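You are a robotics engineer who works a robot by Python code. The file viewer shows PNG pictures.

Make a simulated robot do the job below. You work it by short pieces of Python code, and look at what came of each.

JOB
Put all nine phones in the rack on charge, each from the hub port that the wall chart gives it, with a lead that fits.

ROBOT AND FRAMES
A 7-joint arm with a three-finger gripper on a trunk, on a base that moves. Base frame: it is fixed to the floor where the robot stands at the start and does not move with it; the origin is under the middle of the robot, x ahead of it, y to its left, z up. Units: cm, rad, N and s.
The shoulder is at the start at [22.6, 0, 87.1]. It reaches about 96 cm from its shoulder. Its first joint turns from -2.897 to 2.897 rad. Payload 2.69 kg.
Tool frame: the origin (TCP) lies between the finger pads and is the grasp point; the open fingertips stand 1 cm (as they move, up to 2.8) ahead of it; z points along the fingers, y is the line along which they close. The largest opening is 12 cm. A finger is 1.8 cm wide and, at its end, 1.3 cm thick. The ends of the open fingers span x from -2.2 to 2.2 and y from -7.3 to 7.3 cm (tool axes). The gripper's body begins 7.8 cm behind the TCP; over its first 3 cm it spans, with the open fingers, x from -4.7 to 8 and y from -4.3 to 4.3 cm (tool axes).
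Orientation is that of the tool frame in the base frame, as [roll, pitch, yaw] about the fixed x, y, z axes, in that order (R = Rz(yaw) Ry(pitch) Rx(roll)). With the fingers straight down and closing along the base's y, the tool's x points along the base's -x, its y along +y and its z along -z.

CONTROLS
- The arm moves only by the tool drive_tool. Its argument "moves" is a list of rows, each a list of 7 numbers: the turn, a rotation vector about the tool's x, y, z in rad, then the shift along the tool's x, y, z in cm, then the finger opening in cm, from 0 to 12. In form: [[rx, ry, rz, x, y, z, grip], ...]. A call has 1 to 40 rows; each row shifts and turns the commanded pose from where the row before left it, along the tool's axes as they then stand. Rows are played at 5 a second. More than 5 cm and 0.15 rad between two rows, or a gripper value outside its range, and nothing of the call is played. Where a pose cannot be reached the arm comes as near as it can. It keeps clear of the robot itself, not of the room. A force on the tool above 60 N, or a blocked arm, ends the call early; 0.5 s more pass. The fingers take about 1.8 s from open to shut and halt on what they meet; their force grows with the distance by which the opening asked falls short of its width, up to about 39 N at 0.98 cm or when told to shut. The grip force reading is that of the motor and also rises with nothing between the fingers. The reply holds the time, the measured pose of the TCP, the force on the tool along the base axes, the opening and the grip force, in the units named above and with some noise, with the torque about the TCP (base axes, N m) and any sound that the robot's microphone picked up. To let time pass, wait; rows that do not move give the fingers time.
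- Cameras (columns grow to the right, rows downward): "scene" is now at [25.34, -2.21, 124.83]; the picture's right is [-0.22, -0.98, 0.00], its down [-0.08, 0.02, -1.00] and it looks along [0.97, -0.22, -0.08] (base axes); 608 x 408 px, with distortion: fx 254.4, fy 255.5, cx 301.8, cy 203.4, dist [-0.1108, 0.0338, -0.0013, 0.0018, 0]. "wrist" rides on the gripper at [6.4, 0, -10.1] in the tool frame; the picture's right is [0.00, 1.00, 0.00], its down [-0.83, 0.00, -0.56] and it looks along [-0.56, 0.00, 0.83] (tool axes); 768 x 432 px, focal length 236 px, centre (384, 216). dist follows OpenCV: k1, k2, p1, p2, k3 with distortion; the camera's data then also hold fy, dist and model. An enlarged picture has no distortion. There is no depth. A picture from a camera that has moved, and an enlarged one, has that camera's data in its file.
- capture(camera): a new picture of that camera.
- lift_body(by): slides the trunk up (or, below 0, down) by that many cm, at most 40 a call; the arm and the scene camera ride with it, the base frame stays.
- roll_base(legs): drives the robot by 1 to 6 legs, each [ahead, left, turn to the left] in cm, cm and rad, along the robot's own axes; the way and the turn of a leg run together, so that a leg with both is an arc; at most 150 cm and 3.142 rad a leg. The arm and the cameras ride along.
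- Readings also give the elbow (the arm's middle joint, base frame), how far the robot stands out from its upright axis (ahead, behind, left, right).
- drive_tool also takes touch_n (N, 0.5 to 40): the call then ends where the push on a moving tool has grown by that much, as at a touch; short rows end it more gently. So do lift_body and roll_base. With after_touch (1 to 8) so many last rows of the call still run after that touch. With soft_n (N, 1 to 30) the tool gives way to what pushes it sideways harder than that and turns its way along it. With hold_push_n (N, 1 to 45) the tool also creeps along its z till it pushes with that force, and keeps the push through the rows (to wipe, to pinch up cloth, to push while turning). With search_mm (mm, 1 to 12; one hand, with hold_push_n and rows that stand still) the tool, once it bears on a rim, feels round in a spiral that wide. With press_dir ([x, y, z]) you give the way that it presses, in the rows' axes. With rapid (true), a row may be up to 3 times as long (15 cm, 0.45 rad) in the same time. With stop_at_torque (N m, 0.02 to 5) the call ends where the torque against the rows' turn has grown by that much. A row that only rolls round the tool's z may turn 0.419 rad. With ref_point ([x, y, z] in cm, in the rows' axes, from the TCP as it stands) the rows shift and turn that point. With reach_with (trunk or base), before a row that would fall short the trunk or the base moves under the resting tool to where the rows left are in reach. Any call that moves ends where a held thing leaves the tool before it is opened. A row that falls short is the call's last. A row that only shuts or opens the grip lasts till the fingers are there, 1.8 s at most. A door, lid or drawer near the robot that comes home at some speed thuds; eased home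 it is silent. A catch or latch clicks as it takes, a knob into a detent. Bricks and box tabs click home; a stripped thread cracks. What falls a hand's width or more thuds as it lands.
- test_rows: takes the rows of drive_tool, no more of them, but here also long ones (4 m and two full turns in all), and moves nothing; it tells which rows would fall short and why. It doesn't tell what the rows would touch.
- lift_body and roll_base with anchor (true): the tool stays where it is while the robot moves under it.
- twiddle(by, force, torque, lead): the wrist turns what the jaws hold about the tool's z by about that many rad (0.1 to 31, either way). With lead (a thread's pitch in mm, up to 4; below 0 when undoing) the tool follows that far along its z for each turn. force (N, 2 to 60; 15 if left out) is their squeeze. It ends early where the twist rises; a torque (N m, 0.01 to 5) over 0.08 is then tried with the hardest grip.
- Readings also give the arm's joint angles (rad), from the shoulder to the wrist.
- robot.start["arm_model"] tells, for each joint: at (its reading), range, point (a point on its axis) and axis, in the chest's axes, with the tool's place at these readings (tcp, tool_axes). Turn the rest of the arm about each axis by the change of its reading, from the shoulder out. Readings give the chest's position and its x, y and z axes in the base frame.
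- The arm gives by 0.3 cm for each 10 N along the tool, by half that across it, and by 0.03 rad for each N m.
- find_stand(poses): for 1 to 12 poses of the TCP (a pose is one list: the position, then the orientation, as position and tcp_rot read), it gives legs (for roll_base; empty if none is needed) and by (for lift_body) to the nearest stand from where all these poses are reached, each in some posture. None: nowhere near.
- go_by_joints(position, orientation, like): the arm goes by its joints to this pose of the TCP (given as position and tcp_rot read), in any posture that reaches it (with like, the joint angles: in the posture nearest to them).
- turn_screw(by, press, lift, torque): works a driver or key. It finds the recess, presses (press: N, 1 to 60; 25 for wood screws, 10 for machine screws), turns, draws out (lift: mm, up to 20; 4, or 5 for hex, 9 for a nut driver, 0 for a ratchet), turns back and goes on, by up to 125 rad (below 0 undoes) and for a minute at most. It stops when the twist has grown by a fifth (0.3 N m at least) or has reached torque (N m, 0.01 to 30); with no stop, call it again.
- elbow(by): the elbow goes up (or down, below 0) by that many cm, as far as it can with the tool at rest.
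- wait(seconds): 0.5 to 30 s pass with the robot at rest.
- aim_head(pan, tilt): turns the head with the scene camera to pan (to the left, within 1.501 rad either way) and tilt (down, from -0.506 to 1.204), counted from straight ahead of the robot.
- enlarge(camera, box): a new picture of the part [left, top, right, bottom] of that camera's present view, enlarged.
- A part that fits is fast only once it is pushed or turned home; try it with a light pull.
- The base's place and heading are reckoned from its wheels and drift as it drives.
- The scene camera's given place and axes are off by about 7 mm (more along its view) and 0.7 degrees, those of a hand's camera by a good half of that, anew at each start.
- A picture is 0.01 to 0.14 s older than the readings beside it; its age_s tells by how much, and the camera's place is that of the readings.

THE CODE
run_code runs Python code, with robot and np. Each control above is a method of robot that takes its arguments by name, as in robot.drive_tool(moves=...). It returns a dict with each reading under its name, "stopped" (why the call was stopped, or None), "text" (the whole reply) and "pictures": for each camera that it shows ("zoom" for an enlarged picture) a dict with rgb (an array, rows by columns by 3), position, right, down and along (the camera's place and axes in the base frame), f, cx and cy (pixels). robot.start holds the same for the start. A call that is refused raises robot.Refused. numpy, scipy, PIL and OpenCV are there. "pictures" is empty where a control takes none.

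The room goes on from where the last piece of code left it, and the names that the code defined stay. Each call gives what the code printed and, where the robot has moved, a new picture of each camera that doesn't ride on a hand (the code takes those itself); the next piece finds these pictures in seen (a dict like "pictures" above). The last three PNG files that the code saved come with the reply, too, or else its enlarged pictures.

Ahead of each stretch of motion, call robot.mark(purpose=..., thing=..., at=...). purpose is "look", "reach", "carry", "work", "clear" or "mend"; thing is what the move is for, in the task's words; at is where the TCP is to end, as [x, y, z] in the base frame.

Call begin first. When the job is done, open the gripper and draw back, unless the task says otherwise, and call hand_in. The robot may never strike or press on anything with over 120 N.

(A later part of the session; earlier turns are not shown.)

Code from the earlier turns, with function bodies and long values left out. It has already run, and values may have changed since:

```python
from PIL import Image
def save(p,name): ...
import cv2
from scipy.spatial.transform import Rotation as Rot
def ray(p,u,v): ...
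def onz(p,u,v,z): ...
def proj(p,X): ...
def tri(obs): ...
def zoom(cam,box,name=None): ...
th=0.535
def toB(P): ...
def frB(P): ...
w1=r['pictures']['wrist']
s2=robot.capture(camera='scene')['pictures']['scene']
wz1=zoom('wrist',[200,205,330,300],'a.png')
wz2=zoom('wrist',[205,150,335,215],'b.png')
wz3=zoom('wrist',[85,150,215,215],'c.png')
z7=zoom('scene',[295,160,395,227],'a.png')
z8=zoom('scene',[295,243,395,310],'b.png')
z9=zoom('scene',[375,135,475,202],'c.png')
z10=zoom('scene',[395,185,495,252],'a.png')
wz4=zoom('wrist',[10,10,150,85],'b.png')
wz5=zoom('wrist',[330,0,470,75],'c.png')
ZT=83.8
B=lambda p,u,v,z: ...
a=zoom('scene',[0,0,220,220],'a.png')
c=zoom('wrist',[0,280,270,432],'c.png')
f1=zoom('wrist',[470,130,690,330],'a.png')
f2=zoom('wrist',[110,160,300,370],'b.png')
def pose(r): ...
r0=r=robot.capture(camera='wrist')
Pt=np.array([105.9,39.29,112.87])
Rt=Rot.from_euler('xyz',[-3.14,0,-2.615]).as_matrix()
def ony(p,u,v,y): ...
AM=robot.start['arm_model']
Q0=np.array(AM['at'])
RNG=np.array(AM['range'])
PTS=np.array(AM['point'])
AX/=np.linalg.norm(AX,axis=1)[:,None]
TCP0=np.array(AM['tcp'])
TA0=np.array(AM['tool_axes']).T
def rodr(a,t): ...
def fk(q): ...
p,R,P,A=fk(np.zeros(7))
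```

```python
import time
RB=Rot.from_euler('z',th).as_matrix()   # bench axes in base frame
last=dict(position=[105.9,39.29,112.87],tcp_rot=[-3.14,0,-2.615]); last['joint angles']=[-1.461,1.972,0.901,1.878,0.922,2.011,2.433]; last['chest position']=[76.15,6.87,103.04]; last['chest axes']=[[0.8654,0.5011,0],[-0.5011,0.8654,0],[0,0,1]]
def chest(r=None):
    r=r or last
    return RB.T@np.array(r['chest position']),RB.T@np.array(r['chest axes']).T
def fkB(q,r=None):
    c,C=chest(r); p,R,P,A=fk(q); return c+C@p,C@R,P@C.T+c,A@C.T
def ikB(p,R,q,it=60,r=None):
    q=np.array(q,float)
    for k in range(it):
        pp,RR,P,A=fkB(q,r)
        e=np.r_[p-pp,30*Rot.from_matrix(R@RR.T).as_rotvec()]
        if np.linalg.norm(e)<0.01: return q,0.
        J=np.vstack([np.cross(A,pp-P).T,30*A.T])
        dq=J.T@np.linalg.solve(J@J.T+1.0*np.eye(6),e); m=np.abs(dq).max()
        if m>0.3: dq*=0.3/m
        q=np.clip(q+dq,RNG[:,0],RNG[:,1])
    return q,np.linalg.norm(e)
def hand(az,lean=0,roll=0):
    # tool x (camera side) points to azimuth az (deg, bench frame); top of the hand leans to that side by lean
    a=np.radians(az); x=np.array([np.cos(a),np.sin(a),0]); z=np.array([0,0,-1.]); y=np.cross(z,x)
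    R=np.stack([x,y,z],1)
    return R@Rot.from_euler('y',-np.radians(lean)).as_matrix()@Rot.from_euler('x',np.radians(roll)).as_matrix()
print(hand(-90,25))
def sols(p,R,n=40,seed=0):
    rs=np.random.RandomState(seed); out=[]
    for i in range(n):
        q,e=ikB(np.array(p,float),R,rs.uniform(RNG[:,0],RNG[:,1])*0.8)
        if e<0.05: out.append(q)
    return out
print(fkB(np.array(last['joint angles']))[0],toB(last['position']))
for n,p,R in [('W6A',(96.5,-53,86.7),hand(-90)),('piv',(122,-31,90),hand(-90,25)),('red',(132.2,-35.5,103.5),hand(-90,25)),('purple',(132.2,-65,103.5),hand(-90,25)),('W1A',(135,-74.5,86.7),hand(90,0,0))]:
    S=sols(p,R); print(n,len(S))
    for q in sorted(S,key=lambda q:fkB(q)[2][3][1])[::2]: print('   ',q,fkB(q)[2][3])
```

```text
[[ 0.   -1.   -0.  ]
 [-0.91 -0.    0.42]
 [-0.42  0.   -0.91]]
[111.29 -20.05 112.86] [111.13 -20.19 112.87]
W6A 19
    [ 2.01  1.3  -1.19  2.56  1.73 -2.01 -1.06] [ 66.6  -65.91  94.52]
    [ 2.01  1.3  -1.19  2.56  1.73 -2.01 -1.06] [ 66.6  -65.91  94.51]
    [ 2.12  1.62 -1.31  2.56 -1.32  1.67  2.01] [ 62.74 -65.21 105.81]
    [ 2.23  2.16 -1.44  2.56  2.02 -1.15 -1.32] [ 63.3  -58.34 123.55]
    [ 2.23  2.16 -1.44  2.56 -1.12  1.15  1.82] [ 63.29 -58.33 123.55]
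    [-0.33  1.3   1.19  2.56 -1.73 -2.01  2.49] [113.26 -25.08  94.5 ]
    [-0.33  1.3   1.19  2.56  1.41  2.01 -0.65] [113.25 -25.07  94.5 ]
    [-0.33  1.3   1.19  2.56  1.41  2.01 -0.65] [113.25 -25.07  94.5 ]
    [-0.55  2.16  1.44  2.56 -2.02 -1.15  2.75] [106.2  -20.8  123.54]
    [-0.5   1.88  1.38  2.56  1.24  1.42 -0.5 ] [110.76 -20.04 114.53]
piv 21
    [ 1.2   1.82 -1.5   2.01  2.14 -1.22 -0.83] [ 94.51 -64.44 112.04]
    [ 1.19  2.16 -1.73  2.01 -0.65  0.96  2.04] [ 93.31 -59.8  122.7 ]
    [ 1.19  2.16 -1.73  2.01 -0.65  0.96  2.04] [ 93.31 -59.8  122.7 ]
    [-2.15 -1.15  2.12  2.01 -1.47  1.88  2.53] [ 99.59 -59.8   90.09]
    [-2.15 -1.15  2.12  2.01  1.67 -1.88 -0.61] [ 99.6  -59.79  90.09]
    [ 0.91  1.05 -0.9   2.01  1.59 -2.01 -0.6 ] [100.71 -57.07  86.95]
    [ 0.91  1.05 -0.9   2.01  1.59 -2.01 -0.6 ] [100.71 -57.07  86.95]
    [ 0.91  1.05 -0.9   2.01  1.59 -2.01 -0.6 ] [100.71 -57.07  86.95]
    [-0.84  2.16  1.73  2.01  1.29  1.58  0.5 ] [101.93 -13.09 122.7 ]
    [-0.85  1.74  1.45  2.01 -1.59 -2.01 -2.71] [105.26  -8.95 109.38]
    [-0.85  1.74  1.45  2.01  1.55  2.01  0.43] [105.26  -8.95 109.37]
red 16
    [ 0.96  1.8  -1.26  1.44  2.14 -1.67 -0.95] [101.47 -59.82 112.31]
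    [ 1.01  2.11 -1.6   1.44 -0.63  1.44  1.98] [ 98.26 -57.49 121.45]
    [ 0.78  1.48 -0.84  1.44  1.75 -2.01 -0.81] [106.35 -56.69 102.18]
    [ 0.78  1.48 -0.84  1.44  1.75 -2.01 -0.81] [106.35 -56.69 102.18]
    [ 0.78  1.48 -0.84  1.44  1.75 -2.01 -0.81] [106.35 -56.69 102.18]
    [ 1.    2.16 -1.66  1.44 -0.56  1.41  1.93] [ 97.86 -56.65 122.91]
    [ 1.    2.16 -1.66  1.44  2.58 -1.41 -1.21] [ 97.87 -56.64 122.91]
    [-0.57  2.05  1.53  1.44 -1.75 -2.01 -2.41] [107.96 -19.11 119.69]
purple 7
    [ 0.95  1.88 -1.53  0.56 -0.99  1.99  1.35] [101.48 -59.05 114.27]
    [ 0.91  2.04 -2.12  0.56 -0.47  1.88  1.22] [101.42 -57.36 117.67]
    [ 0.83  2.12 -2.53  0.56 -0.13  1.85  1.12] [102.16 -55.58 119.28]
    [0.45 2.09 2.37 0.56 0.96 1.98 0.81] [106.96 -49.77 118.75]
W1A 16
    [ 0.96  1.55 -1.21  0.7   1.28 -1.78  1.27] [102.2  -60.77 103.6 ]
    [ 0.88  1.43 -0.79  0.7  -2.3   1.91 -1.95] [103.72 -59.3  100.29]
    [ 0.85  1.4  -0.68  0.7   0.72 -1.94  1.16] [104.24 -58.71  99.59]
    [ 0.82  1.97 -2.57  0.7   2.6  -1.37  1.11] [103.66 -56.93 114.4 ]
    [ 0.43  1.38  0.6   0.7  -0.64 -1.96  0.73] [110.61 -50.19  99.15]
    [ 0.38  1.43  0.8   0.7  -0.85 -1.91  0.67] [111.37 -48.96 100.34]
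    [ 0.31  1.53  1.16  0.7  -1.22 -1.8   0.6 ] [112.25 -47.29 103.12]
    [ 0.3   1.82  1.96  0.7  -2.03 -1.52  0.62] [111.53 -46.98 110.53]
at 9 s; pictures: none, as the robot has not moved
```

```python
from scipy.spatial.transform import Slerp, RotationSpline
from scipy.interpolate import PchipInterpolator
LOG=[]
def upd(r):
    global last
    if 'position' in r: last=r; LOG.append({k:v for k,v in r.items() if k!='pictures'})
    return r
def cur():
    return RB.T@np.array(last['position'],float), RB.T@Rot.from_euler('xyz',last['tcp_rot']).as_matrix()
def show(r=None):
    r=r or last; p,R=cur()
    print('t',r['time'],'pB',p,'x',R[:,0],'z',R[:,2],'F',RB.T@np.array(r['wrist_force']),'T',RB.T@np.array(r['torque']),'open',r['opening'],'gf',r['grip_force'],'stop',r['stopped'])
    print('   q',np.array(r['joint angles']),'elbow',toB(r['elbow']),'chestz',r['chest position'][2])
def path(wps,start,step=3.5,astep=0.12,ease=True,nmin=1):
    """wps: list of (p,R,grip); smooth path through them -> list of poses"""
    W=[start]+list(wps); P=np.array([w[0] for w in W],float); Rs=Rot.from_matrix(np.array([w[1] for w in W])); G=np.array([w[2] for w in W],float)
    d=np.maximum(np.linalg.norm(np.diff(P,axis=0),axis=1)/step,(Rs[:-1].inv()*Rs[1:]).magnitude()/astep); d=np.maximum(d,1e-3)
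    s=np.r_[0,np.cumsum(d)]
    fp=PchipInterpolator(s,P) if len(W)>2 else (lambda t: P[0]+np.outer(t/s[-1],P[1]-P[0]))
    sl=Slerp(s,Rs)
    tt=np.linspace(0,s[-1],600); PP=fp(tt); RR=sl(tt)
    dd=np.maximum(np.linalg.norm(np.diff(PP,axis=0),axis=1)/step,(RR[:-1].inv()*RR[1:]).magnitude()/astep)+1e-9
    L=np.r_[0,np.cumsum(dd)]
    n=max(nmin,int(np.ceil(L[-1]))+(2 if ease and L[-1]>1.5 else 0))
    w=np.ones(n)
    if ease and n>=4: w[0]=0.5; w[-1]=0.3; w[-2]=0.7
    ti=np.clip(np.interp(np.cumsum(w)/w.sum()*L[-1],L,tt),0,s[-1])
    return [(p,R,float(g)) for p,R,g in zip(fp(ti),sl(ti).as_matrix(),np.interp(ti,s,G))]
def rows_of(poses,start):
    p0,R0=start[0],start[1]; rows=[]
    for p,R,g in poses:
        rows.append([float(x) for x in np.r_[Rot.from_matrix(R0.T@R).as_rotvec(),R0.T@(p-p0),g]]); p0,R0=p,R
    return rows
OBS=dict(shelf=([119,-34.2,114.5],[139,30,117.3]),wall=([138.3,-130,0],[150,60,250]),wallR=([0,-130,0],[150,-113.3,250]),
  bench=([93.2,-114,78],[139,11,83.8]),tbl2=([0,-114,78],[93.2,-65,83.8]),drawers=([55,-114,83],[90,-92,100]),phones=([128.7,-65.2,83],[135.8,-34.4,99.1]),rack=([127.6,-67.2,83],[136.2,-32.4,91.2]),hub=([119.3,-67.1,83],[124.8,-32.4,87.1]))
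for i in range(8): OBS['poster%d'%i]=([120.5+i*1.9,-33,117+i*5],[139,30,122+i*5])
def dbox(X,b):
    return np.linalg.norm(np.maximum(0,np.maximum(np.array(b[0])-X,X-np.array(b[1]))),axis=1)
def boxpts(lo,hi,n=5):
    g=np.stack(np.meshgrid(*[np.linspace(a,b,n) for a,b in zip(lo,hi)]),-1).reshape(-1,3); return g
BODY=np.vstack([boxpts([-4.7,-4.4,-14],[4.7,4.4,-7.8]),boxpts([4.7,-2.3,-13],[8.3,2.3,-8.3],4)])
def clear(q):
    p,R,P,A=fkB(q); out={}
    parts=dict(upper=(np.linspace(P[1],P[3],10),6.0),elbow=(np.array([P[3]-3*A[3],P[3]+3*A[3]]),6.0),fore=(np.linspace(P[3],P[5],12),5.0),wrist=(np.array([P[5]-1.5*A[5],P[5]+1.5*A[5]]),5.2),flange=(np.linspace(P[5],p-14*R[:,2],4),4.5),body=(p+BODY@R.T,0))
    best=(99,'','')
    for k,(X,rad) in parts.items():
        for n,b in OBS.items():
            d=dbox(X,b).min()-rad
            if d<best[0]: best=(round(float(d),1),k,n)
    return best
def sim(poses,q=None,every=3,verbose=True):
    q=np.array(last['joint angles'] if q is None else q,float); worst=(99,)
    for i,(p,R,g) in enumerate(poses):
        q,e=ikB(p,R,q); c=clear(q)
        if c[0]<worst[0]: worst=c+(i,)
        if verbose and (i%every==0 or i==len(poses)-1 or e>0.1): print(i,p,q,'elb',fkB(q)[2][3],round(e,2),c)
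    return q,worst
GRIP=12.0
st=cur()+(GRIP,)
wp=[(np.array([106,-45,107.]),hand(205),9),(np.array([104,-88,99.]),hand(255),4)]
ps=path(wp,st); print(len(ps)); q,wst=sim(ps); print(wst)
print(robot.test_rows(moves=rows_of(ps,st))['text'])
for p in ([104,-88,99.],[97.3,-95,93],[97.3,-95,87]):
    print(p)
    for q in sorted(sols(p,hand(-90),60),key=lambda q:q[2]):
        if q[5]>0 and q[1]>1.7: print('   ',q,fkB(q)[2][3])
```

```text
22
0 [110.7  -21.79 112.46] [-1.46  1.99  0.9   1.92  0.89  1.98  2.36] elb [ 85.56  -1.55 119.63] 0.0 (4.6, 'body', 'shelf')
3 [108.25 -31.42 110.08] [-1.41  2.11  0.9   2.09  0.75  1.78  1.98] elb [ 86.65  -4.19 123.52] 0.0 (5.4, 'body', 'shelf')
6 [106.41 -41.21 107.82] [-1.16  2.16  0.93  2.16  0.73  1.68  1.51] elb [ 93.4   -8.07 124.93] 0.0 (9.6, 'body', 'shelf')
9 [105.52 -51.17 105.72] [-0.77  2.16  1.05  2.12  0.81  1.63  1.03] elb [102.13 -15.46 124.62] 0.0 (9.7, 'elbow', 'shelf')
12 [104.85 -61.17 103.72] [-0.39  2.16  1.23  1.99  0.9   1.6   0.66] elb [107.34 -25.22 124.14] 0.0 (4.8, 'elbow', 'shelf')
15 [104.35 -71.21 101.84] [-0.05  2.16  1.44  1.77  0.96  1.57  0.4 ] elb [108.71 -35.35 123.55] 0.0 (3.5, 'elbow', 'shelf')
18 [104.06 -81.27 100.08] [0.29 2.14 1.65 1.47 1.   1.56 0.23] elb [107.22 -45.28 122.07] 0.0 (9.4, 'elbow', 'shelf')
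21 [104. -88.  99.] [0.51 2.07 1.76 1.2  1.04 1.6  0.15] elb [104.86 -51.94 119.84] 0.0 (10.9, 'body', 'drawers')
(3.5, 'elbow', 'shelf', 14)
every row is in reach
[104, -88, 99.0]
    [ 1.73  2.16 -1.91  1.2  -0.9   1.52  0.91] [ 77.27 -63.65 122.21]
    [ 1.77  1.92 -1.53  1.2  -1.25  1.73  1.02] [ 75.56 -66.75 115.64]
    [ 0.51  2.03  1.68  1.2   1.11  1.64 -0.13] [105.56 -52.09 118.53]
    [ 0.52  2.1   1.79  1.2   1.    1.58 -0.1 ] [104.5  -51.89 120.43]
[97.3, -95, 93]
    [ 1.66  2.15 -2.29  1.04 -0.69  1.37  0.62] [ 78.45 -64.45 120.93]
    [ 1.7   2.11 -2.19  1.04 -0.79  1.41  0.65] [ 77.43 -64.96 119.94]
    [ 1.8   1.83 -1.62  1.04 -1.32  1.66  0.8 ] [ 74.04 -67.63 112.29]
    [ 0.76  1.93  1.78  1.04  1.16  1.58 -0.2 ] [101.15 -59.07 114.85]
    [ 0.8   2.04  2.    1.04  0.95  1.48 -0.14] [ 99.44 -58.92 117.88]
[97.3, -95, 87]
    [ 1.65  2.11 -2.38  1.1  -0.67  1.25  0.62] [ 78.71 -65.27 119.41]
    [ 1.72  2.04 -2.18  1.1  -0.86  1.32  0.7 ] [ 76.62 -66.13 117.41]
    [ 0.73  1.83  1.77  1.1   1.25  1.51 -0.24] [102.47 -59.21 111.52]
    [ 0.78  1.97  2.04  1.1   0.99  1.38 -0.17] [100.42 -59.32 115.62]
at 9 s; pictures: scene
```

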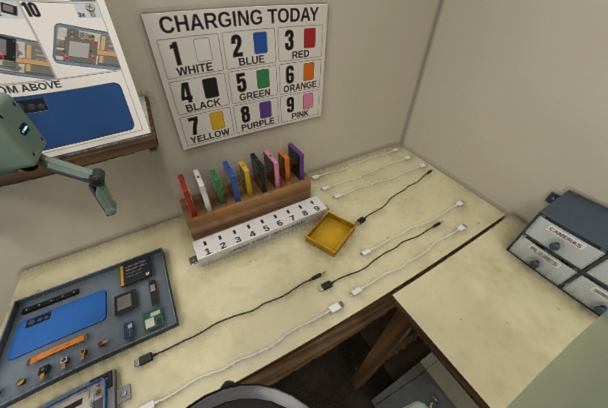

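```python
robot.mark(purpose='look',thing='room for the base beside the side table',at=last['position'])
r=upd(robot.aim_head(pan=-1.2,tilt=1.2)); s3=robot.capture(camera='scene')['pictures']['scene']
im=cv2.resize(s3['rgb'],None,fx=2,fy=2,interpolation=cv2.INTER_CUBIC)
c0=np.array(r['robot x, y, heading'][:2]); print(toB([*c0,0]))
for z,col in ((5,(255,0,0)),(25,(0,255,0))):
    for a in np.arange(-120,60,5):
        X=np.r_[c0+30.6*np.array([np.cos(np.radians(a)+th),np.sin(np.radians(a)+th)]),z]; u=proj(s3,X)*2
        cv2.circle(im,(int(u[0]),int(u[1])),2,col,-1)
Image.fromarray(np.clip(255*(im/255.)**0.7,0,255).astype(np.uint8)).save('a.png')
```

```text
[ 56.56 -32.63   0.  ]
at 11 s; pictures: scene, a.png
```

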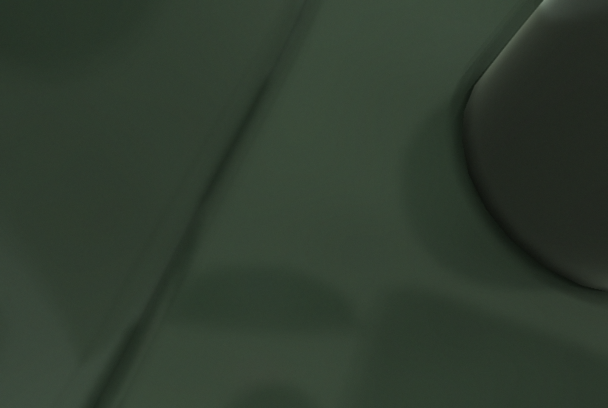

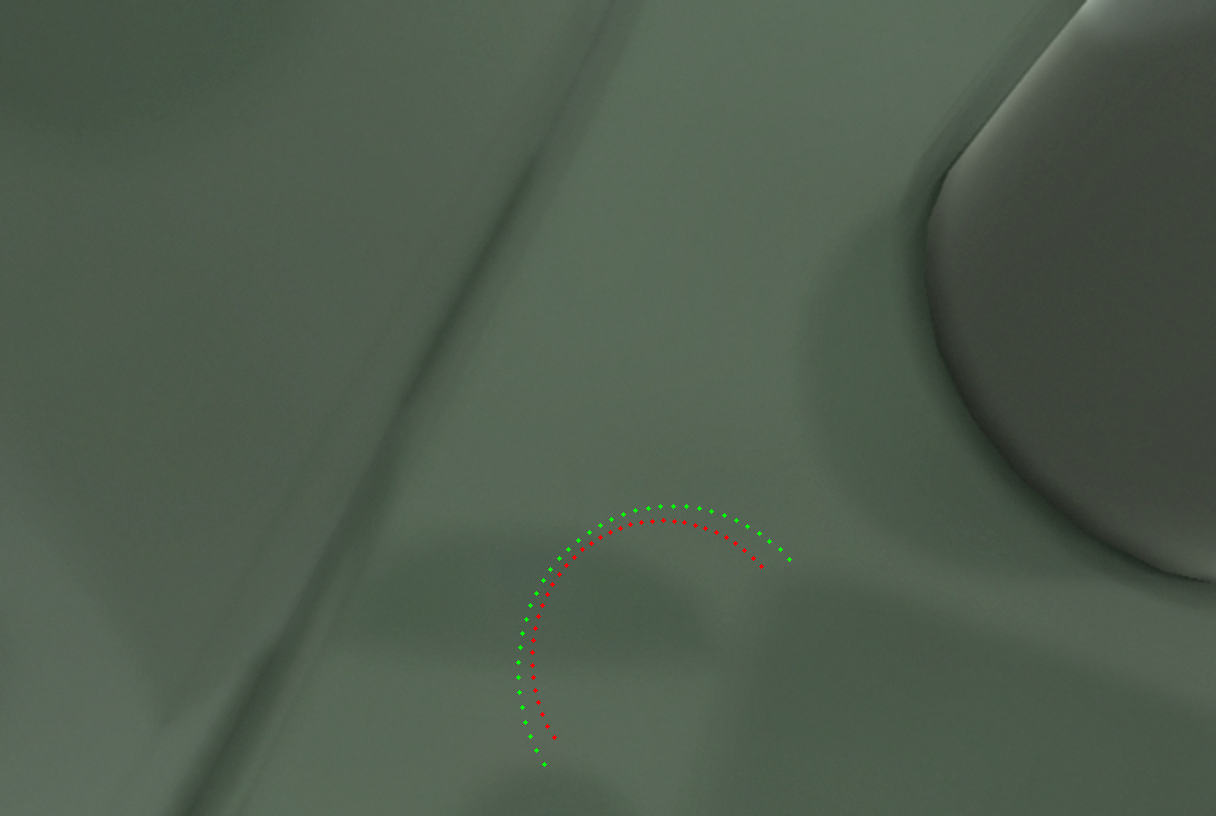

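```python
PIN=np.array([0.65,0,2.4])
def tcp_for(pin,R): return np.array(pin,float)-R@PIN
def standr(X,Y,hd,z=103.0):
    h=np.radians(hd); C=Rot.from_euler('z',h).as_matrix(); c=np.array([X,Y,z])+C@np.array([12.67,0,0])
    return {'chest position':RB@c,'chest axes':(RB@C).T}
YP=lambda i:-35.07-3.68*(i-1)
KEY={}
for k,(x,y,az) in dict(W6A=(96.5,-53.5,-90),W6C=(96.5,-18.5,90),K3A=(104,-19,90),K3B=(104,-54,-90),K2A=(101.4,-56,90),W5C=(97,-61,90),W5A=(97.3,-95.5,-90),W4C=(104,-69,90),W4A=(103.7,-103.5,-90),K1A=(113,-75,90),W3C=(124,-74.5,90),W2C=(129,-73.5,90)).items(): KEY[k]=((x,y,84.3),hand(az))
KEY['W1A']=((135.4,-73.7,84.3),hand(90,0,10))
print(hand(90,0,10)[:,2])
for i in (1,3,5,9): KEY['hubR%d'%i]=((123,YP(i),89.5),hand(-90,30)); KEY['phR%d'%i]=((132.2,YP(i),102.5),hand(-90,30))
for i in (6,9): KEY['hubL%d'%i]=((123,YP(i),89.5),hand(90,30)); KEY['phL%d'%i]=((132.2,YP(i),102.5),hand(90,30))
KEY['pivL']=((122,-31,88),hand(-90,25)); KEY['pivR']=((122,-68.5,88),hand(90,25))
def evalstand(X,Y,hd,z=103.):
    global last
    keep=last; last=standr(X,Y,hd,z); print('stand',X,Y,hd,z,'shoulder',fkB(np.zeros(7))[2][1])
    try:
        for k,(pin,R) in KEY.items():
            p=tcp_for(pin,R); out=[]
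            for q3 in (1.2,1.7,2.2):
              for q7 in (-2,0,2):
                q,e=ikB(p,R,[np.radians(hd)-0.5,2.05,q3,1.5,1.0,1.6,q7])
                if e<0.05 and q[2]>0 and q[5]>0: out.append((clear(q),q))
            if out:
                out.sort(key=lambda o:o[0][0]); print('  ',k,out[0][0],out[-1][0],out[-1][1])
            else: print('  ',k,'--- none',round(np.linalg.norm(p-23.5*R[:,2]-fkB(np.zeros(7))[2][1]),1))
    finally: last=keep
evalstand(60,-33.5,-55)
```

```text
[-0.17  0.   -0.98]
stand 60 -33.5 -55 103.0 shoulder [ 73.   -52.07 103.  ]
   W6A --- none 24.6
   W6C --- none 41.1
   K3A (10.1, 'wrist', 'shelf') (10.4, 'wrist', 'shelf') [-2.74  2.16  1.79  1.98  1.07  1.18 -1.6 ]
   K3B (3.1, 'elbow', 'bench') (10.7, 'body', 'bench') [-2.21  2.16  1.53  2.42  1.13  1.16  0.48]
   K2A (10.7, 'body', 'bench') (10.7, 'body', 'bench') [-2.14  2.16  1.49  2.49  1.13  1.16 -2.81]
   W5C --- none 26.8
   W5A (2.8, 'flange', 'drawers') (2.8, 'flange', 'drawers') [-0.77  2.16  1.88  1.82  1.02  1.18 -0.23]
   W4C --- none 36.4
   W4A (2.2, 'body', 'wallR') (2.2, 'body', 'wallR') [-0.49  2.16  2.19  1.39  0.82  1.19  0.05]
   K1A (8.5, 'body', 'hub') (8.6, 'body', 'hub') [-1.36  2.16  1.82  1.92  1.06  1.18 -2.91]
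   W3C (2.9, 'body', 'phones') (2.9, 'body', 'phones') [-1.21  2.16  2.06  1.55  0.91  1.19 -2.59]
   W2C (0.6, 'body', 'phones') (0.7, 'body', 'phones') [-1.11  2.16  2.22  1.35  0.8   1.19 -2.41]
   W1A (-5.2, 'wrist', 'wall') (-5.2, 'wrist', 'wall') [-0.83  1.91  2.46  0.6   0.56  1.58 -2.07]
   hubR1 (1.3, 'body', 'phones') (1.3, 'body', 'phones') [-1.91  2.16  1.84  1.77  1.42  1.57  0.86]
   phR1 (0.3, 'wrist', 'wall') (0.4, 'wrist', 'wall') [-1.66  2.16  1.81  1.2   1.42  1.8   1.2 ]
   hubR3 (1.3, 'body', 'phones') (1.3, 'body', 'phones') [-1.77  2.16  1.84  1.77  1.37  1.62  0.73]
   phR3 (0.2, 'wrist', 'wall') (0.2, 'wrist', 'wall') [-1.54  2.16  1.8   1.2   1.4   1.86  1.09]
   hubR5 (1.3, 'body', 'phones') (1.3, 'body', 'phones') [-1.6   2.16  1.86  1.74  1.31  1.66  0.62]
   phR5 (0.1, 'wrist', 'wall') (0.1, 'wrist', 'wall') [-1.39  2.16  1.84  1.16  1.36  1.9   0.99]
   hubR9 (2.3, 'body', 'phones') (2.3, 'body', 'phones') [-1.2   2.16  1.99  1.54  1.17  1.7   0.49]
   phR9 (-0.0, 'wrist', 'wall') (-0.0, 'wrist', 'wall') [-0.98  2.15  2.04  0.89  1.25  1.96  0.91]
   hubL6 (-0.6, 'fore', 'shelf') (-0.0, 'fore', 'shelf') [-2.04  1.65  1.4   1.73  1.05  1.4  -2.23]
   phL6 (-1.5, 'fore', 'shelf') (0.5, 'wrist', 'wall') [-1.74  2.16  1.84  1.15  0.42  1.44 -1.84]
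   hubL9 (1.3, 'body', 'phones') (1.3, 'body', 'phones') [-1.83  2.16  1.84  1.78  0.53  0.93 -2.07]
   phL9 (-0.1, 'wrist', 'wall') (0.2, 'wrist', 'wall') [-1.59  2.16  1.8   1.21  0.48  1.34 -2.03]
   pivL (0.1, 'fore', 'shelf') (0.5, 'fore', 'shelf') [-2.07  1.71  1.46  1.78  1.77  1.91  0.97]
   pivR (2.3, 'body', 'phones') (2.3, 'body', 'phones') [-1.71  2.16  1.84  1.81  0.67  0.91 -2.27]
at 11 s; pictures: none, as the robot has not moved
```

```python
KEY['W1A']=((135.4,-73.7,84.3),hand(90,0,-10))
def evalR(X,Y,hd,z=103.,sg=-1):
    global last
    keep=last; last=standr(X,Y,hd,z); print('stand',X,Y,hd,z,'shoulder',fkB(np.zeros(7))[2][1])
    try:
        for k,(pin,R) in KEY.items():
            p=tcp_for(pin,R); out=[]
            for q3 in (-1.3,-1.7,-2.2):
              for q7 in (-2,0,2):
                q,e=ikB(p,R,[np.radians(hd)+1.3,2.05,q3,1.5,-1.0 if sg>0 else 2.1,1.5*sg,q7])
                if e<0.05 and q[2]<0 and q[5]*sg>0: out.append((clear(q),q))
            if out:
                out.sort(key=lambda o:o[1][1]); print('  ',k,out[-1][0],out[-1][1])
            else: print('  ',k,'--- none',round(np.linalg.norm(p-23.5*R[:,2]-fkB(np.zeros(7))[2][1]),1))
    finally: last=keep
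evalR(56.56,-32.63,-0.4,sg=-1)
evalR(56.56,-32.63,-0.4,sg=1)
```

```text
stand 56.56 -32.63 -0.4 103.0 shoulder [ 79.23 -32.79 103.  ]
   W6A (10.7, 'body', 'bench') [ 2.25  2.16 -1.44  2.56  2.02 -1.15 -1.32]
   W6C --- none 23.2
   K3A (9.0, 'wrist', 'shelf') [ 0.81  1.81 -1.38  2.51  1.87 -1.49 -3.  ]
   K3B (10.7, 'body', 'bench') [ 1.95  2.16 -1.55  2.39  2.01 -1.16 -1.23]
   K2A (10.7, 'body', 'bench') [ 2.07  2.16 -1.56  2.38  2.01 -1.16  1.78]
   W5C (10.7, 'body', 'tbl2') [ 2.24  2.16 -1.58  2.34  2.02 -1.16  1.57]
   W5A (2.8, 'flange', 'drawers') [ 1.75  2.   -2.1   1.1   2.21 -1.34 -2.42]
   W4C (10.7, 'body', 'bench') [ 1.96  2.16 -1.78  1.99  2.07 -1.18  1.44]
   W4A --- none 74.6
   K1A (8.5, 'body', 'hub') [ 1.61  2.16 -2.02  1.61  2.2  -1.18  1.29]
   W3C (2.9, 'body', 'phones') [ 1.23  2.14 -2.26  1.27  2.38 -1.21  1.24]
   W2C (0.6, 'body', 'phones') [ 1.1   2.07 -2.28  1.1   2.37 -1.28  1.25]
   W1A (0.3, 'body', 'wall') [ 1.05  2.01 -2.24  0.99  2.38 -1.16  1.23]
   hubR1 (1.3, 'body', 'phones') [ 1.28  2.16 -1.75  1.92  2.64 -1.04 -1.32]
   phR1 (0.4, 'wrist', 'wall') [ 1.04  2.16 -1.66  1.41  2.67 -1.41 -1.26]
   hubR3 (1.3, 'body', 'phones') [ 1.35  2.15 -1.81  1.81  2.67 -1.14 -1.49]
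   phR3 (0.7, 'wrist', 'wall') [ 1.08  2.16 -1.74  1.3   2.7  -1.5  -1.42]
   hubR5 (1.3, 'body', 'phones') [ 1.39  2.11 -1.85  1.67  2.65 -1.27 -1.62]
   phR5 (0.9, 'wrist', 'wall') [ 1.08  2.16 -1.86  1.13  2.74 -1.61 -1.59]
   hubR9 (2.3, 'body', 'phones') [ 1.36  2.   -1.94  1.23  2.61 -1.55 -1.89]
   phR9 --- none 72.4
   hubL6 (1.3, 'wrist', 'shelf') [ 1.18  2.16 -1.72  1.98  1.68 -1.57  2.29]
   phL6 (0.3, 'wrist', 'wall') [ 0.96  2.16 -1.63  1.47  1.69 -1.82  2.  ]
   hubL9 (1.3, 'body', 'phones') [ 1.33  2.16 -1.79  1.86  1.62 -1.45  2.05]
   phL9 (0.6, 'wrist', 'wall') [ 1.07  2.16 -1.7   1.35  1.66 -1.7   1.77]
   pivL (1.1, 'wrist', 'shelf') [ 1.21  2.16 -1.72  2.01  2.49 -0.98 -1.11]
   pivR (2.3, 'body', 'phones') [ 1.4   2.16 -1.85  1.79  1.69 -1.34  1.9 ]
stand 56.56 -32.63 -0.4 103.0 shoulder [ 79.23 -32.79 103.  ]
   W6A (10.7, 'body', 'bench') [ 2.25  2.16 -1.44  2.56 -1.12  1.15  1.82]
   W6C --- none 23.2
   K3A (9.0, 'wrist', 'shelf') [ 0.86  2.16 -1.47  2.51 -1.12  1.15  0.01]
   K3B (10.7, 'body', 'bench') [ 1.95  2.16 -1.55  2.39 -1.13  1.16  1.92]
   K2A (10.7, 'body', 'bench') [ 2.07  2.16 -1.56  2.38 -1.13  1.16 -1.36]
   W5C (10.7, 'body', 'tbl2') [ 2.24  2.16 -1.58  2.34 -1.13  1.16 -1.57]
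   W5A (2.8, 'flange', 'drawers') [ 1.68  2.08 -2.3   1.1  -0.75  1.27  0.65]
   W4C (10.7, 'body', 'bench') [ 1.96  2.16 -1.78  1.99 -1.07  1.18 -1.7 ]
   W4A --- none 74.6
   K1A (8.5, 'body', 'hub') [ 1.61  2.16 -2.02  1.61 -0.94  1.18 -1.85]
   W3C (2.9, 'body', 'phones') [ 1.3   2.06 -2.09  1.28 -0.93  1.29 -1.83]
   W2C (0.6, 'body', 'phones') [ 1.16  2.   -2.11  1.1  -0.93  1.35 -1.83]
   W1A (0.3, 'body', 'wall') [ 1.11  1.94 -2.06  0.99 -0.94  1.23 -1.85]
   hubR1 (1.3, 'body', 'phones') [ 1.28  2.16 -1.75  1.92 -0.5   1.04  1.82]
   phR1 (0.4, 'wrist', 'wall') [ 1.04  2.16 -1.66  1.41 -0.47  1.41  1.88]
   hubR3 (1.3, 'body', 'phones') [ 1.35  2.16 -1.82  1.82 -0.46  1.14  1.64]
   phR3 (0.7, 'wrist', 'wall') [ 1.08  2.16 -1.74  1.3  -0.44  1.5   1.72]
   hubR5 (1.3, 'body', 'phones') [ 1.38  2.16 -1.91  1.67 -0.42  1.24  1.47]
   phR5 (0.9, 'wrist', 'wall') [ 1.08  2.16 -1.86  1.13 -0.39  1.61  1.55]
   hubR9 (2.3, 'body', 'phones') [ 1.28  2.13 -2.18  1.23 -0.32  1.49  1.13]
   phR9 --- none 72.4
   hubL6 (1.3, 'wrist', 'shelf') [ 1.18  2.16 -1.72  1.98 -1.46  1.57 -0.85]
   phL6 (0.3, 'wrist', 'wall') [ 0.96  2.16 -1.63  1.47 -1.45  1.82 -1.14]
   hubL9 (1.3, 'body', 'phones') [ 1.33  2.16 -1.79  1.86 -1.52  1.45 -1.1 ]
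   phL9 (0.6, 'wrist', 'wall') [ 1.07  2.16 -1.7   1.35 -1.48  1.7  -1.37]
   pivL (1.1, 'wrist', 'shelf') [ 1.21  2.16 -1.72  2.01 -0.65  0.98  2.03]
   pivR (2.3, 'body', 'phones') [ 1.4   2.16 -1.85  1.79 -1.45  1.34 -1.24]
at 11 s; pictures: none, as the robot has not moved
```

```python
from scipy.optimize import minimize
c,C=chest()
OBS2=dict(OBS); OBS2['sacks']=([50,9,0],[105,60,78])
def selfclear(q):
    p,R,P,A=fkB(q); loc=lambda X:(X-c)@C
    X=np.vstack([np.linspace(P[3],P[5],8),np.linspace(P[5],p,8)]); X=loc(X)
    d=min(dbox(X,([-25,-22,-70],[3,22,25])).min(),dbox(X,([-15,-11,20],[15,11,46])).min(),dbox(X,([0,-9,-8],[19,9,24])).min())-6
    return d
def seg(qa,qb,n=9):
    pa,pb=fkB(qa)[0],fkB(qb)[0]; dev=0;sink=0;cl=99;sc=99;L=0;pp=pa
    for t in np.linspace(0,1,n)[1:]:
        q=qa+(qb-qa)*t; p=fkB(q)[0]; u=np.clip((p-pa)@(pb-pa)/((pb-pa)@(pb-pa)),0,1)
        dev=max(dev,np.linalg.norm(p-pa-u*(pb-pa))); sink=max(sink,min(pa[2],pb[2])-p[2]); L+=np.linalg.norm(p-pp); pp=p
        cl=min(cl,clearf(q)); sc=min(sc,selfclear(q))
    return dev,sink,cl,sc,L
LO=np.array([b[0] for b in OBS2.values()],float); HI=np.array([b[1] for b in OBS2.values()],float)
def clearf(q):
    p,R,P,A=fkB(q)
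    X=np.vstack([np.linspace(P[1],P[3],4),np.linspace(P[3],P[5],7),np.linspace(P[5],p+2*R[:,2],6)]); rad=np.r_[[6.5]*4,[7]+[5.5]*6,[6,6,8,8,7,7]]
    D=np.maximum(LO[None]-X[:,None],X[:,None]-HI[None]); d=np.linalg.norm(np.maximum(D,0),axis=2)+np.minimum(D.max(2),0)
    return (d.min(1)-rad).min()
qn=np.array(last['joint angles'])
pg=np.array([97.5,-53.5,99.]); qg,e=ikB(pg,hand(-90),[2.15,2.1,-1.45,2.5,-1.15,1.4,1.9]); print(qg,e,clearf(qg),selfclear(qg),clearf(qn),selfclear(qn))
def cost(v,K):
    Q=[qn]+[np.r_[v[6*k:6*k+6],2.1] for k in range(K)]+[qg]; J=0
    for a,b in zip(Q[:-1],Q[1:]):
        dev,sink,cl,sc,L=seg(a,b,8); J+=0.02*L+np.linalg.norm(b-a)+0.5*max(0,dev-16)+0.5*max(0,sink-2)+1.0*max(0,3.5-cl)+0.5*max(0,min(3,selfclear(qg))-sc)
    return J
t0=time.time(); best=[]
for v0 in ([0.2,1.5,0,2.0,0,-0.6],[-1.2,1.4,0,1.5,0,-0.5],[0.9,1.6,0,1.5,0,-0.5]):
    res=minimize(cost,v0,args=(1,),method='Powell',bounds=list(map(tuple,RNG[:6]*0.97)),options=dict(maxfev=700,xtol=0.02))
    Q=[qn,np.r_[res.x,2.1],qg]; print(round(res.fun,2),res.x,fkB(Q[1])[0],[np.round(seg(a,b,20),1) for a,b in zip(Q[:-1],Q[1:])],time.time()-t0)
```

```text
[ 2.27  2.09 -1.07  2.37 -0.86  1.51  1.77] 0.0 6.200002396472385 -4.21180946853321 0.5813640225200274 10.50747183229645
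7.93 [-0.29  1.39 -0.42  2.31 -0.16  1.95] [ 82.42 -23.68 111.3 ] [array([16. ,  0. ,  1.6, -6. , 48.4]), array([13.4,  0. ,  4.1, -5.1, 49. ])] 6.762600660324097
21.24 [ 1.27  1.78 -0.09  1.48 -1.86  0.61] [106.34 -61.92 168.45] [array([ 28.5,   0. ,  -0.4,  -6. , 126.4]), array([19.4,  0. ,  6.2, -4.2, 86.4])] 9.149155139923096
11.54 [ 1.84  1.78 -0.52  1.43  0.36  1.94] [ 84.16 -50.71 139.8 ] [array([14.1,  0. , -0.5, -4.5, 73.4]), array([10.8,  0. ,  6.2, -4.2, 50. ])] 13.412947416305542
at 11 s; pictures: none, as the robot has not moved
```

```python
print('drawers',B(s2,507,252,83.8),B(s2,608,318,83.8),[B(s2,524,232,z) for z in (92,95,98)],[B(s2,568,190,z) for z in (92,95,98)])
def selfclear(q):
    p,R,P,A=fkB(q); X=np.vstack([np.linspace(P[3],P[5],8)[2:],np.linspace(P[5],p,8)]); X=(X-c)@C
    return min(dbox(X,([-25,-22,-70],[3,22,25])).min(),dbox(X,([-15,-11,20],[15,11,46])).min(),dbox(X,([0,-9,-8],[19,9,24])).min())-6
pg=np.array([99.5,-93,101.]); qg,e=ikB(pg,hand(-90),[1.7,2.05,-2.0,1.1,-0.9,1.4,0.7]); print(qg,e,clearf(qg),selfclear(qg))
def costK(v,K,q7):
    Q=[qn]+[np.r_[v[6*k:6*k+6],q7[k]] for k in range(K)]+[qg]; J=0
    for i,(a,b) in enumerate(zip(Q[:-1],Q[1:])):
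        dev,sink,cl,sc,L=seg(a,b,8); J+=0.03*L+np.linalg.norm(b-a)+0.5*max(0,dev-15)+0.5*max(0,sink-2)+1.0*max(0,(2.0 if i==0 else 4.5)-cl)+0.5*max(0,5-sc)
    return J
t0=time.time()
for K,v0,q7 in ((2,[0.0,2.1,1.4,1.7,1.0,1.3, 1.0,1.5,0,1.5,0,-0.6],[1.0,0.8]),(2,[0.3,2.1,1.5,1.5,0.8,1.0, 1.3,1.5,0,1.3,0,-0.5],[1.0,0.8]),(1,[0.9,1.6,0,1.5,0,-0.5],[1.4])):
    res=minimize(costK,v0,args=(K,q7),method='SLSQP',bounds=list(map(tuple,RNG[:6]*0.97))*K,options=dict(maxiter=60,eps=0.01))
    Q=[qn]+[np.r_[res.x[6*k:6*k+6],q7[k]] for k in range(K)]+[qg]; print(round(res.fun,2),time.time()-t0)
    for a,b in zip(Q[:-1],Q[1:]): print('   ',b,fkB(b)[0],fkB(b)[1][:,2],np.round(seg(a,b,25),1))
```

```text
drawers [  85.86 -100.32   83.8 ] [  65.74 -101.99   83.8 ] [array([ 85.92, -99.38,  92.  ]), array([ 85.48, -94.96,  95.  ]), array([ 85.04, -90.54,  98.  ])] [array([  87.66, -127.39,   92.  ]), array([  87.1 , -120.98,   95.  ]), array([  86.53, -114.57,   98.  ])]
[ 1.7   2.15 -2.    0.97 -0.87  1.59  0.71] 0.0 2.499914841808476 15.334740356322637
17.17 3.587611198425293
    [1.41 1.79 0.18 0.99 0.02 0.07 1.  ] [ 78.5  -90.87 168.67] [-0.11 -0.31  0.95] [ 15.5   0.   -3.4  11.1 113.4]
    [ 2.09  1.71 -0.86  0.97 -0.69  0.89  0.8 ] [  93.36 -101.15  135.48] [ 0.93 -0.34  0.16] [10.9  0.   4.5 12.1 48.2]
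    [ 1.7   2.15 -2.    0.97 -0.87  1.59  0.71] [ 99.5 -93.  101. ] [ 0. -0. -1.] [10.9  0.   2.5 12.3 45.2]
17.74 21.582589626312256
    [ 0.29  1.52  0.45  1.53 -0.69  1.03  1.  ] [103.47 -52.03 154.17] [-0.49  0.42  0.76] [14.9  0.  -1.5  6.4 69.9]
    [ 1.72  1.4  -0.92  1.19 -0.48  0.78  0.8 ] [120.56 -89.59 122.72] [0.94 0.12 0.33] [15.1  0.   4.  16.3 66.4]
    [ 1.7   2.15 -2.    0.97 -0.87  1.59  0.71] [ 99.5 -93.  101. ] [ 0. -0. -1.] [15.2  2.1  2.5 15.3 47.3]
19.71 30.954725980758667
    [ 2.28  1.69 -0.45  1.26  0.29  0.63  1.4 ] [ 71.45 -75.12 162.65] [0.46 0.13 0.88] [ 17.1   0.   -2.3   4.6 123.5]
    [ 1.7   2.15 -2.    0.97 -0.87  1.59  0.71] [ 99.5 -93.  101. ] [ 0. -0. -1.] [22.5  0.   2.5  5.6 91.1]
at 11 s; pictures: none, as the robot has not moved
```

```python
OBS['drawers']=([55,-114,83],[88,-98,96]); OBS2['drawers']=OBS['drawers']
LO=np.array([b[0] for b in OBS2.values()],float); HI=np.array([b[1] for b in OBS2.values()],float)
pg=np.array([101,-91,99.]); qg,e=ikB(pg,hand(-90),[1.75,1.95,-1.7,1.1,-1.2,1.6,0.8]); print(qg,e,clearf(qg),selfclear(qg))
ps=path([(np.array([106,-45,109.]),hand(205),9),(np.array([106,-82,108.]),hand(250,-25),4)],st); qa,wst=sim(ps,verbose=False); print(qa,wst)
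def cost1(v):
    Q=[qa,np.r_[v,(qa[6]+qg[6])/2],qg]; J=0
    for a,b in zip(Q[:-1],Q[1:]):
        dev,sink,cl,sc,L=seg(a,b,8); J+=0.04*L+0.7*np.linalg.norm(b-a)+0.5*max(0,dev-15)+0.5*max(0,sink-2)+1.0*max(0,4.0-cl)
    return J
for v0 in ([0.95,1.5,0,1.0,0,-1.0],[1.0,1.5,0,1.3,0,-0.7],[1.2,1.5,-0.3,1.2,0,-0.3]):
    res=minimize(cost1,v0,method='Nelder-Mead',options=dict(maxfev=900,xatol=0.01,fatol=0.01,initial_simplex=np.vstack([v0,np.array(v0)+0.15*np.eye(6)])))
    Q=[qa,np.r_[res.x,(qa[6]+qg[6])/2],qg]; print(round(res.fun,2))
    for a,b in zip(Q[:-1],Q[1:]): print('   ',b,fkB(b)[0],fkB(b)[1][:,2],fkB(b)[2][3],np.round(seg(a,b,25),1))
```

```text
[ 1.78  2.   -1.68  1.1  -1.14  1.67  0.89] 0.0 6.199797311667382 15.194700639294393
[0.   2.16 1.46 1.55 0.85 1.26 0.3 ] (3.5, 'elbow', 'shelf', 17)
10.75
    [ 0.56  2.28  1.22 -0.16 -0.6   1.53  0.59] [113.25 -64.57 164.82] [-0.64 -0.27  0.72] [ 99.62 -50.07 127.39] [15.1  0.   4.  15.7 69.7]
    [ 1.78  2.   -1.68  1.1  -1.14  1.67  0.89] [101. -91.  99.] [ 0. -0. -1.] [ 75.39 -65.96 117.54] [15.1  0.   5.9 15.2 98.9]
8.27
    [ 0.88  1.61  0.38  0.3  -0.15  2.46  0.59] [105.75 -74.09 123.98] [-0.63  0.7   0.33] [100.55 -61.68 107.81] [15.2  0.   5.3 15.8 49.5]
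    [ 1.78  2.   -1.68  1.1  -1.14  1.67  0.89] [101. -91.  99.] [ 0. -0. -1.] [ 75.39 -65.96 117.54] [13.5  0.   6.2 15.2 66.8]
8.19
    [ 1.08  1.52  1.09 -0.21 -0.85  2.26  0.59] [106.05 -85.52 115.58] [-0.47  0.29  0.83] [ 92.79 -66.46 102.84] [14.9  0.   5.2 16.3 41.5]
    [ 1.78  2.   -1.68  1.1  -1.14  1.67  0.89] [101. -91.  99.] [ 0. -0. -1.] [ 75.39 -65.96 117.54] [15.1  0.   5.2 15.2 55.5]
at 11 s; pictures: none, as the robot has not moved
```

```python
bnds=[(a+0.08,b-0.08) for a,b in RNG[:6]]; bnds[3]=(0.45,2.4)
for v0 in ([0.95,1.5,0,1.0,0,-1.0],[1.0,1.5,0,0.6,0,-0.7],[1.0,1.55,0.2,0.5,0,1.8],[1.0,1.5,0,0.8,0,-1.6]):
    res=minimize(cost1,v0,method='Nelder-Mead',bounds=bnds,options=dict(maxfev=900,xatol=0.01,fatol=0.01,initial_simplex=np.vstack([v0,np.array(v0)+0.1*np.eye(6)])))
    Q=[qa,np.r_[res.x,(qa[6]+qg[6])/2],qg]; print(round(res.fun,2))
    for a,b in zip(Q[:-1],Q[1:]): print('   ',b,fkB(b)[0],fkB(b)[1][:,2],fkB(b)[2][3],np.round(seg(a,b,25),1))
```

```text
19.72
    [ 1.3   2.07  0.65  0.45  0.92 -1.35  0.59] [106.01 -90.93 155.85] [ 0.94 -0.09  0.33] [ 84.82 -62.71 122.87] [19.6  0.   3.9 14.  97.2]
    [ 1.78  2.   -1.68  1.1  -1.14  1.67  0.89] [101. -91.  99.] [ 0. -0. -1.] [ 75.39 -65.96 117.54] [ 21.9   0.    3.   12.3 140.6]
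11.44
    [ 2.22  2.08  0.42  0.45 -1.2   1.93  0.59] [ 63.42 -70.28 154.69] [0.98 0.06 0.21] [ 59.41 -55.71 123.27] [ 15.    0.    6.7   0.1 108.9]
    [ 1.78  2.   -1.68  1.1  -1.14  1.67  0.89] [101. -91.  99.] [ 0. -0. -1.] [ 75.39 -65.96 117.54] [15.1  0.   6.2  0.8 78.7]
9.31
    [ 0.55  1.77  1.13  0.46 -0.87  1.92  0.59] [113.17 -72.79 139.75] [-0.64  0.35  0.69] [107.08 -54.18 111.57] [15.1  0.   4.1 16.  49.4]
    [ 1.78  2.   -1.68  1.1  -1.14  1.67  0.89] [101. -91.  99.] [ 0. -0. -1.] [ 75.39 -65.96 117.54] [15.2  0.   6.1 15.2 89.2]
20.29
    [ 1.3   2.04  0.67  0.53  0.89 -1.37  0.59] [104.14 -92.05 155.26] [ 0.93 -0.13  0.34] [ 84.97 -63.35 121.82] [18.6  0.   3.7 14.1 95.2]
    [ 1.78  2.   -1.68  1.1  -1.14  1.67  0.89] [101. -91.  99.] [ 0. -0. -1.] [ 75.39 -65.96 117.54] [ 24.    0.    3.3  12.3 139.9]
at 11 s; pictures: none, as the robot has not moved
```

```python
def mark(purpose,thing,pB): robot.mark(purpose=purpose,thing=thing,at=[float(round(x,1)) for x in frB(pB)])
def go(wps,step=3.5,astep=0.12,ease=True,nmin=1,check=True,start=None,extra=None,**kw):
    global GRIP
    st=(start or cur())[:2]+(GRIP,)
    wps=[(np.array(w[0],float),w[1],w[2] if len(w)>2 else GRIP) for w in wps]
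    ps=path(wps,st,step,astep,ease,nmin); rows=rows_of(ps,st)
    if extra: rows+=extra
    if check:
        q,w=sim(ps,verbose=False); t=robot.test_rows(moves=rows[:40])['text']
        print('rows',len(rows),'sim',q,w,'|',t)
        if 'every row is in reach' not in t or w[0]<check_min: raise Exception('check failed')
    for i in range(0,len(rows),40):
        r=upd(robot.drive_tool(moves=rows[i:i+40],**kw))
        if r['stopped']: break
    GRIP=rows[-1][6]; show(r); return r
check_min=0.0
def shot(cam):
    p=robot.capture(camera=cam)['pictures'][cam]; return tag(p,cam)
def tag(p,cam):
    p=dict(p); p['cam']=cam; p['tcp']=cur(); return p
def zoom(cam,box,name=None):
    r=robot.enlarge(camera=cam,box=[int(round(b)) for b in box]); p=tag(r['pictures']['zoom'],cam)
    if name: save(p,name)
    return p
for p_ in (w1,wz1,wz2,wz3,wz4,wz5): p_['cam']='wrist'; p_['tcp']=(RB.T@Pt,RB.T@Rt)
mark('reach','white lead for port 1',[106,-82,108])
r=upd(robot.aim_head(pan=-0.33,tilt=0.74))
r=go([([106,-45,109.],hand(205),7),([106,-82,108.],hand(250,-25),3.2)])
print(r['text']); print(r['pictures'].keys())
w2=shot('wrist'); save(w2,'a.png')
```

```text
rows 20 sim [0.   2.16 1.46 1.55 0.85 1.26 0.3 ] (3.5, 'elbow', 'shelf', 17) | every row is in reach
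t 16.8 pB [106.08 -81.87 107.84] x [-0.31 -0.85  0.42] z [-0.15 -0.39 -0.91] F [ 0.86 -0.51 -0.2 ] T [0.03 0.05 0.02] open 3.23 gf 0.0 stop None
   q [0.07 1.9  1.21 1.55 1.16 1.49 0.15] elbow [112.11 -39.16 115.74] chestz 103.04
time: 16.8
position: [133.0, -16.35, 107.84]
tcp_rot: [3.136, -0.434, -1.382]
wrist_force: [1.0, 0.0, -0.2]
torque: [0.0, 0.06, 0.02]
opening: 3.23
grip_force: 0.0
joint angles: [0.073, 1.899, 1.21, 1.548, 1.155, 1.491, 0.155]
elbow: [116.41, 23.47, 115.74]
joints allow a turn about the tool's z of: [2.793, -3.316]
trunk travel left (down, up): [-60.7, 0.6]
robot x, y, heading: [65.29, 0.77, 0.528]
stands out: [62.7, 30.6, 30.6, 51.8]
chest position: [76.15, 6.87, 103.04]
chest axes: [[0.8654, 0.5011, 0.0], [-0.5011, 0.8654, 0.0], [0.0, 0.0, 1.0]]
head pan, tilt: [-0.332, 0.738]
dict_keys([])
at 17 s; pictures: scene, a.png
```

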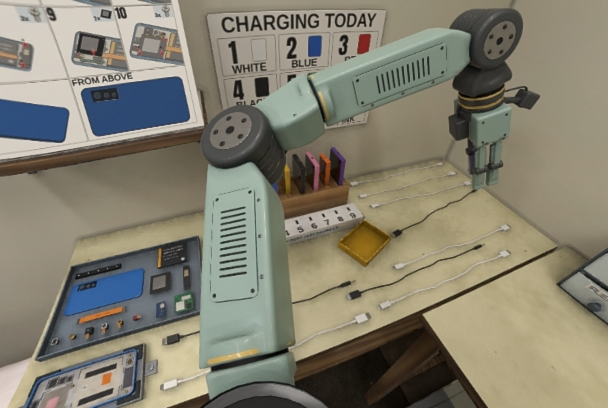

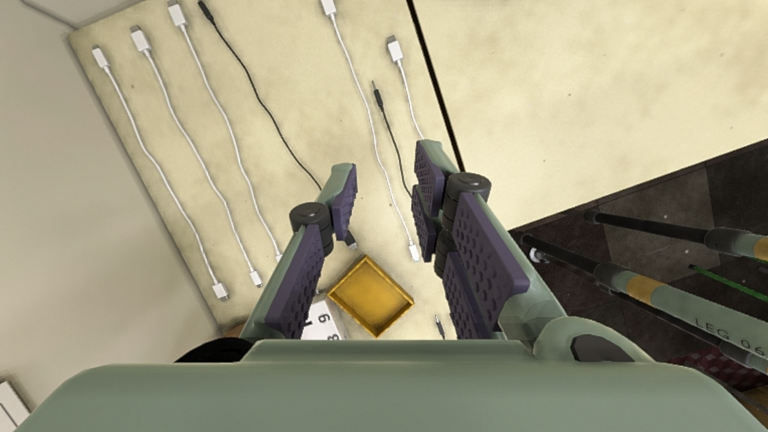

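```python
h1=zoom('scene',[400,0,608,200]); h2=zoom('scene',[420,80,560,195])
def draw_tool(p,name,pts=None,scale=2):
    im=cv2.resize(p['rgb'],None,fx=scale,fy=scale,interpolation=cv2.INTER_CUBIC); P0,R0=p['tcp']
    def L(a,b,col):
        u=(proj(p,[frB(P0+R0@np.array(a)),frB(P0+R0@np.array(b))])+0.5)*scale-0.5; cv2.line(im,tuple(np.round(u[0]).astype(int)),tuple(np.round(u[1]).astype(int)),col,1,cv2.LINE_AA)
    for z in (2.8,0,-7.8,-10.8,-16.5,-23.5):
        L([-4.7,0,z],[8,0,z],(255,0,0)); L([0,-4.3,z],[0,4.3,z],(0,0,255))
    L([0,0,2.8],[0,0,-23.5],(255,255,0))
    Image.fromarray(im).save(name)
draw_tool(h1,'a.png'); draw_tool(h2,'b.png')
f4=zoom('wrist',[280,125,500,290],'c.png')
```

```text
at 17 s; pictures: a.png, b.png, c.png
```

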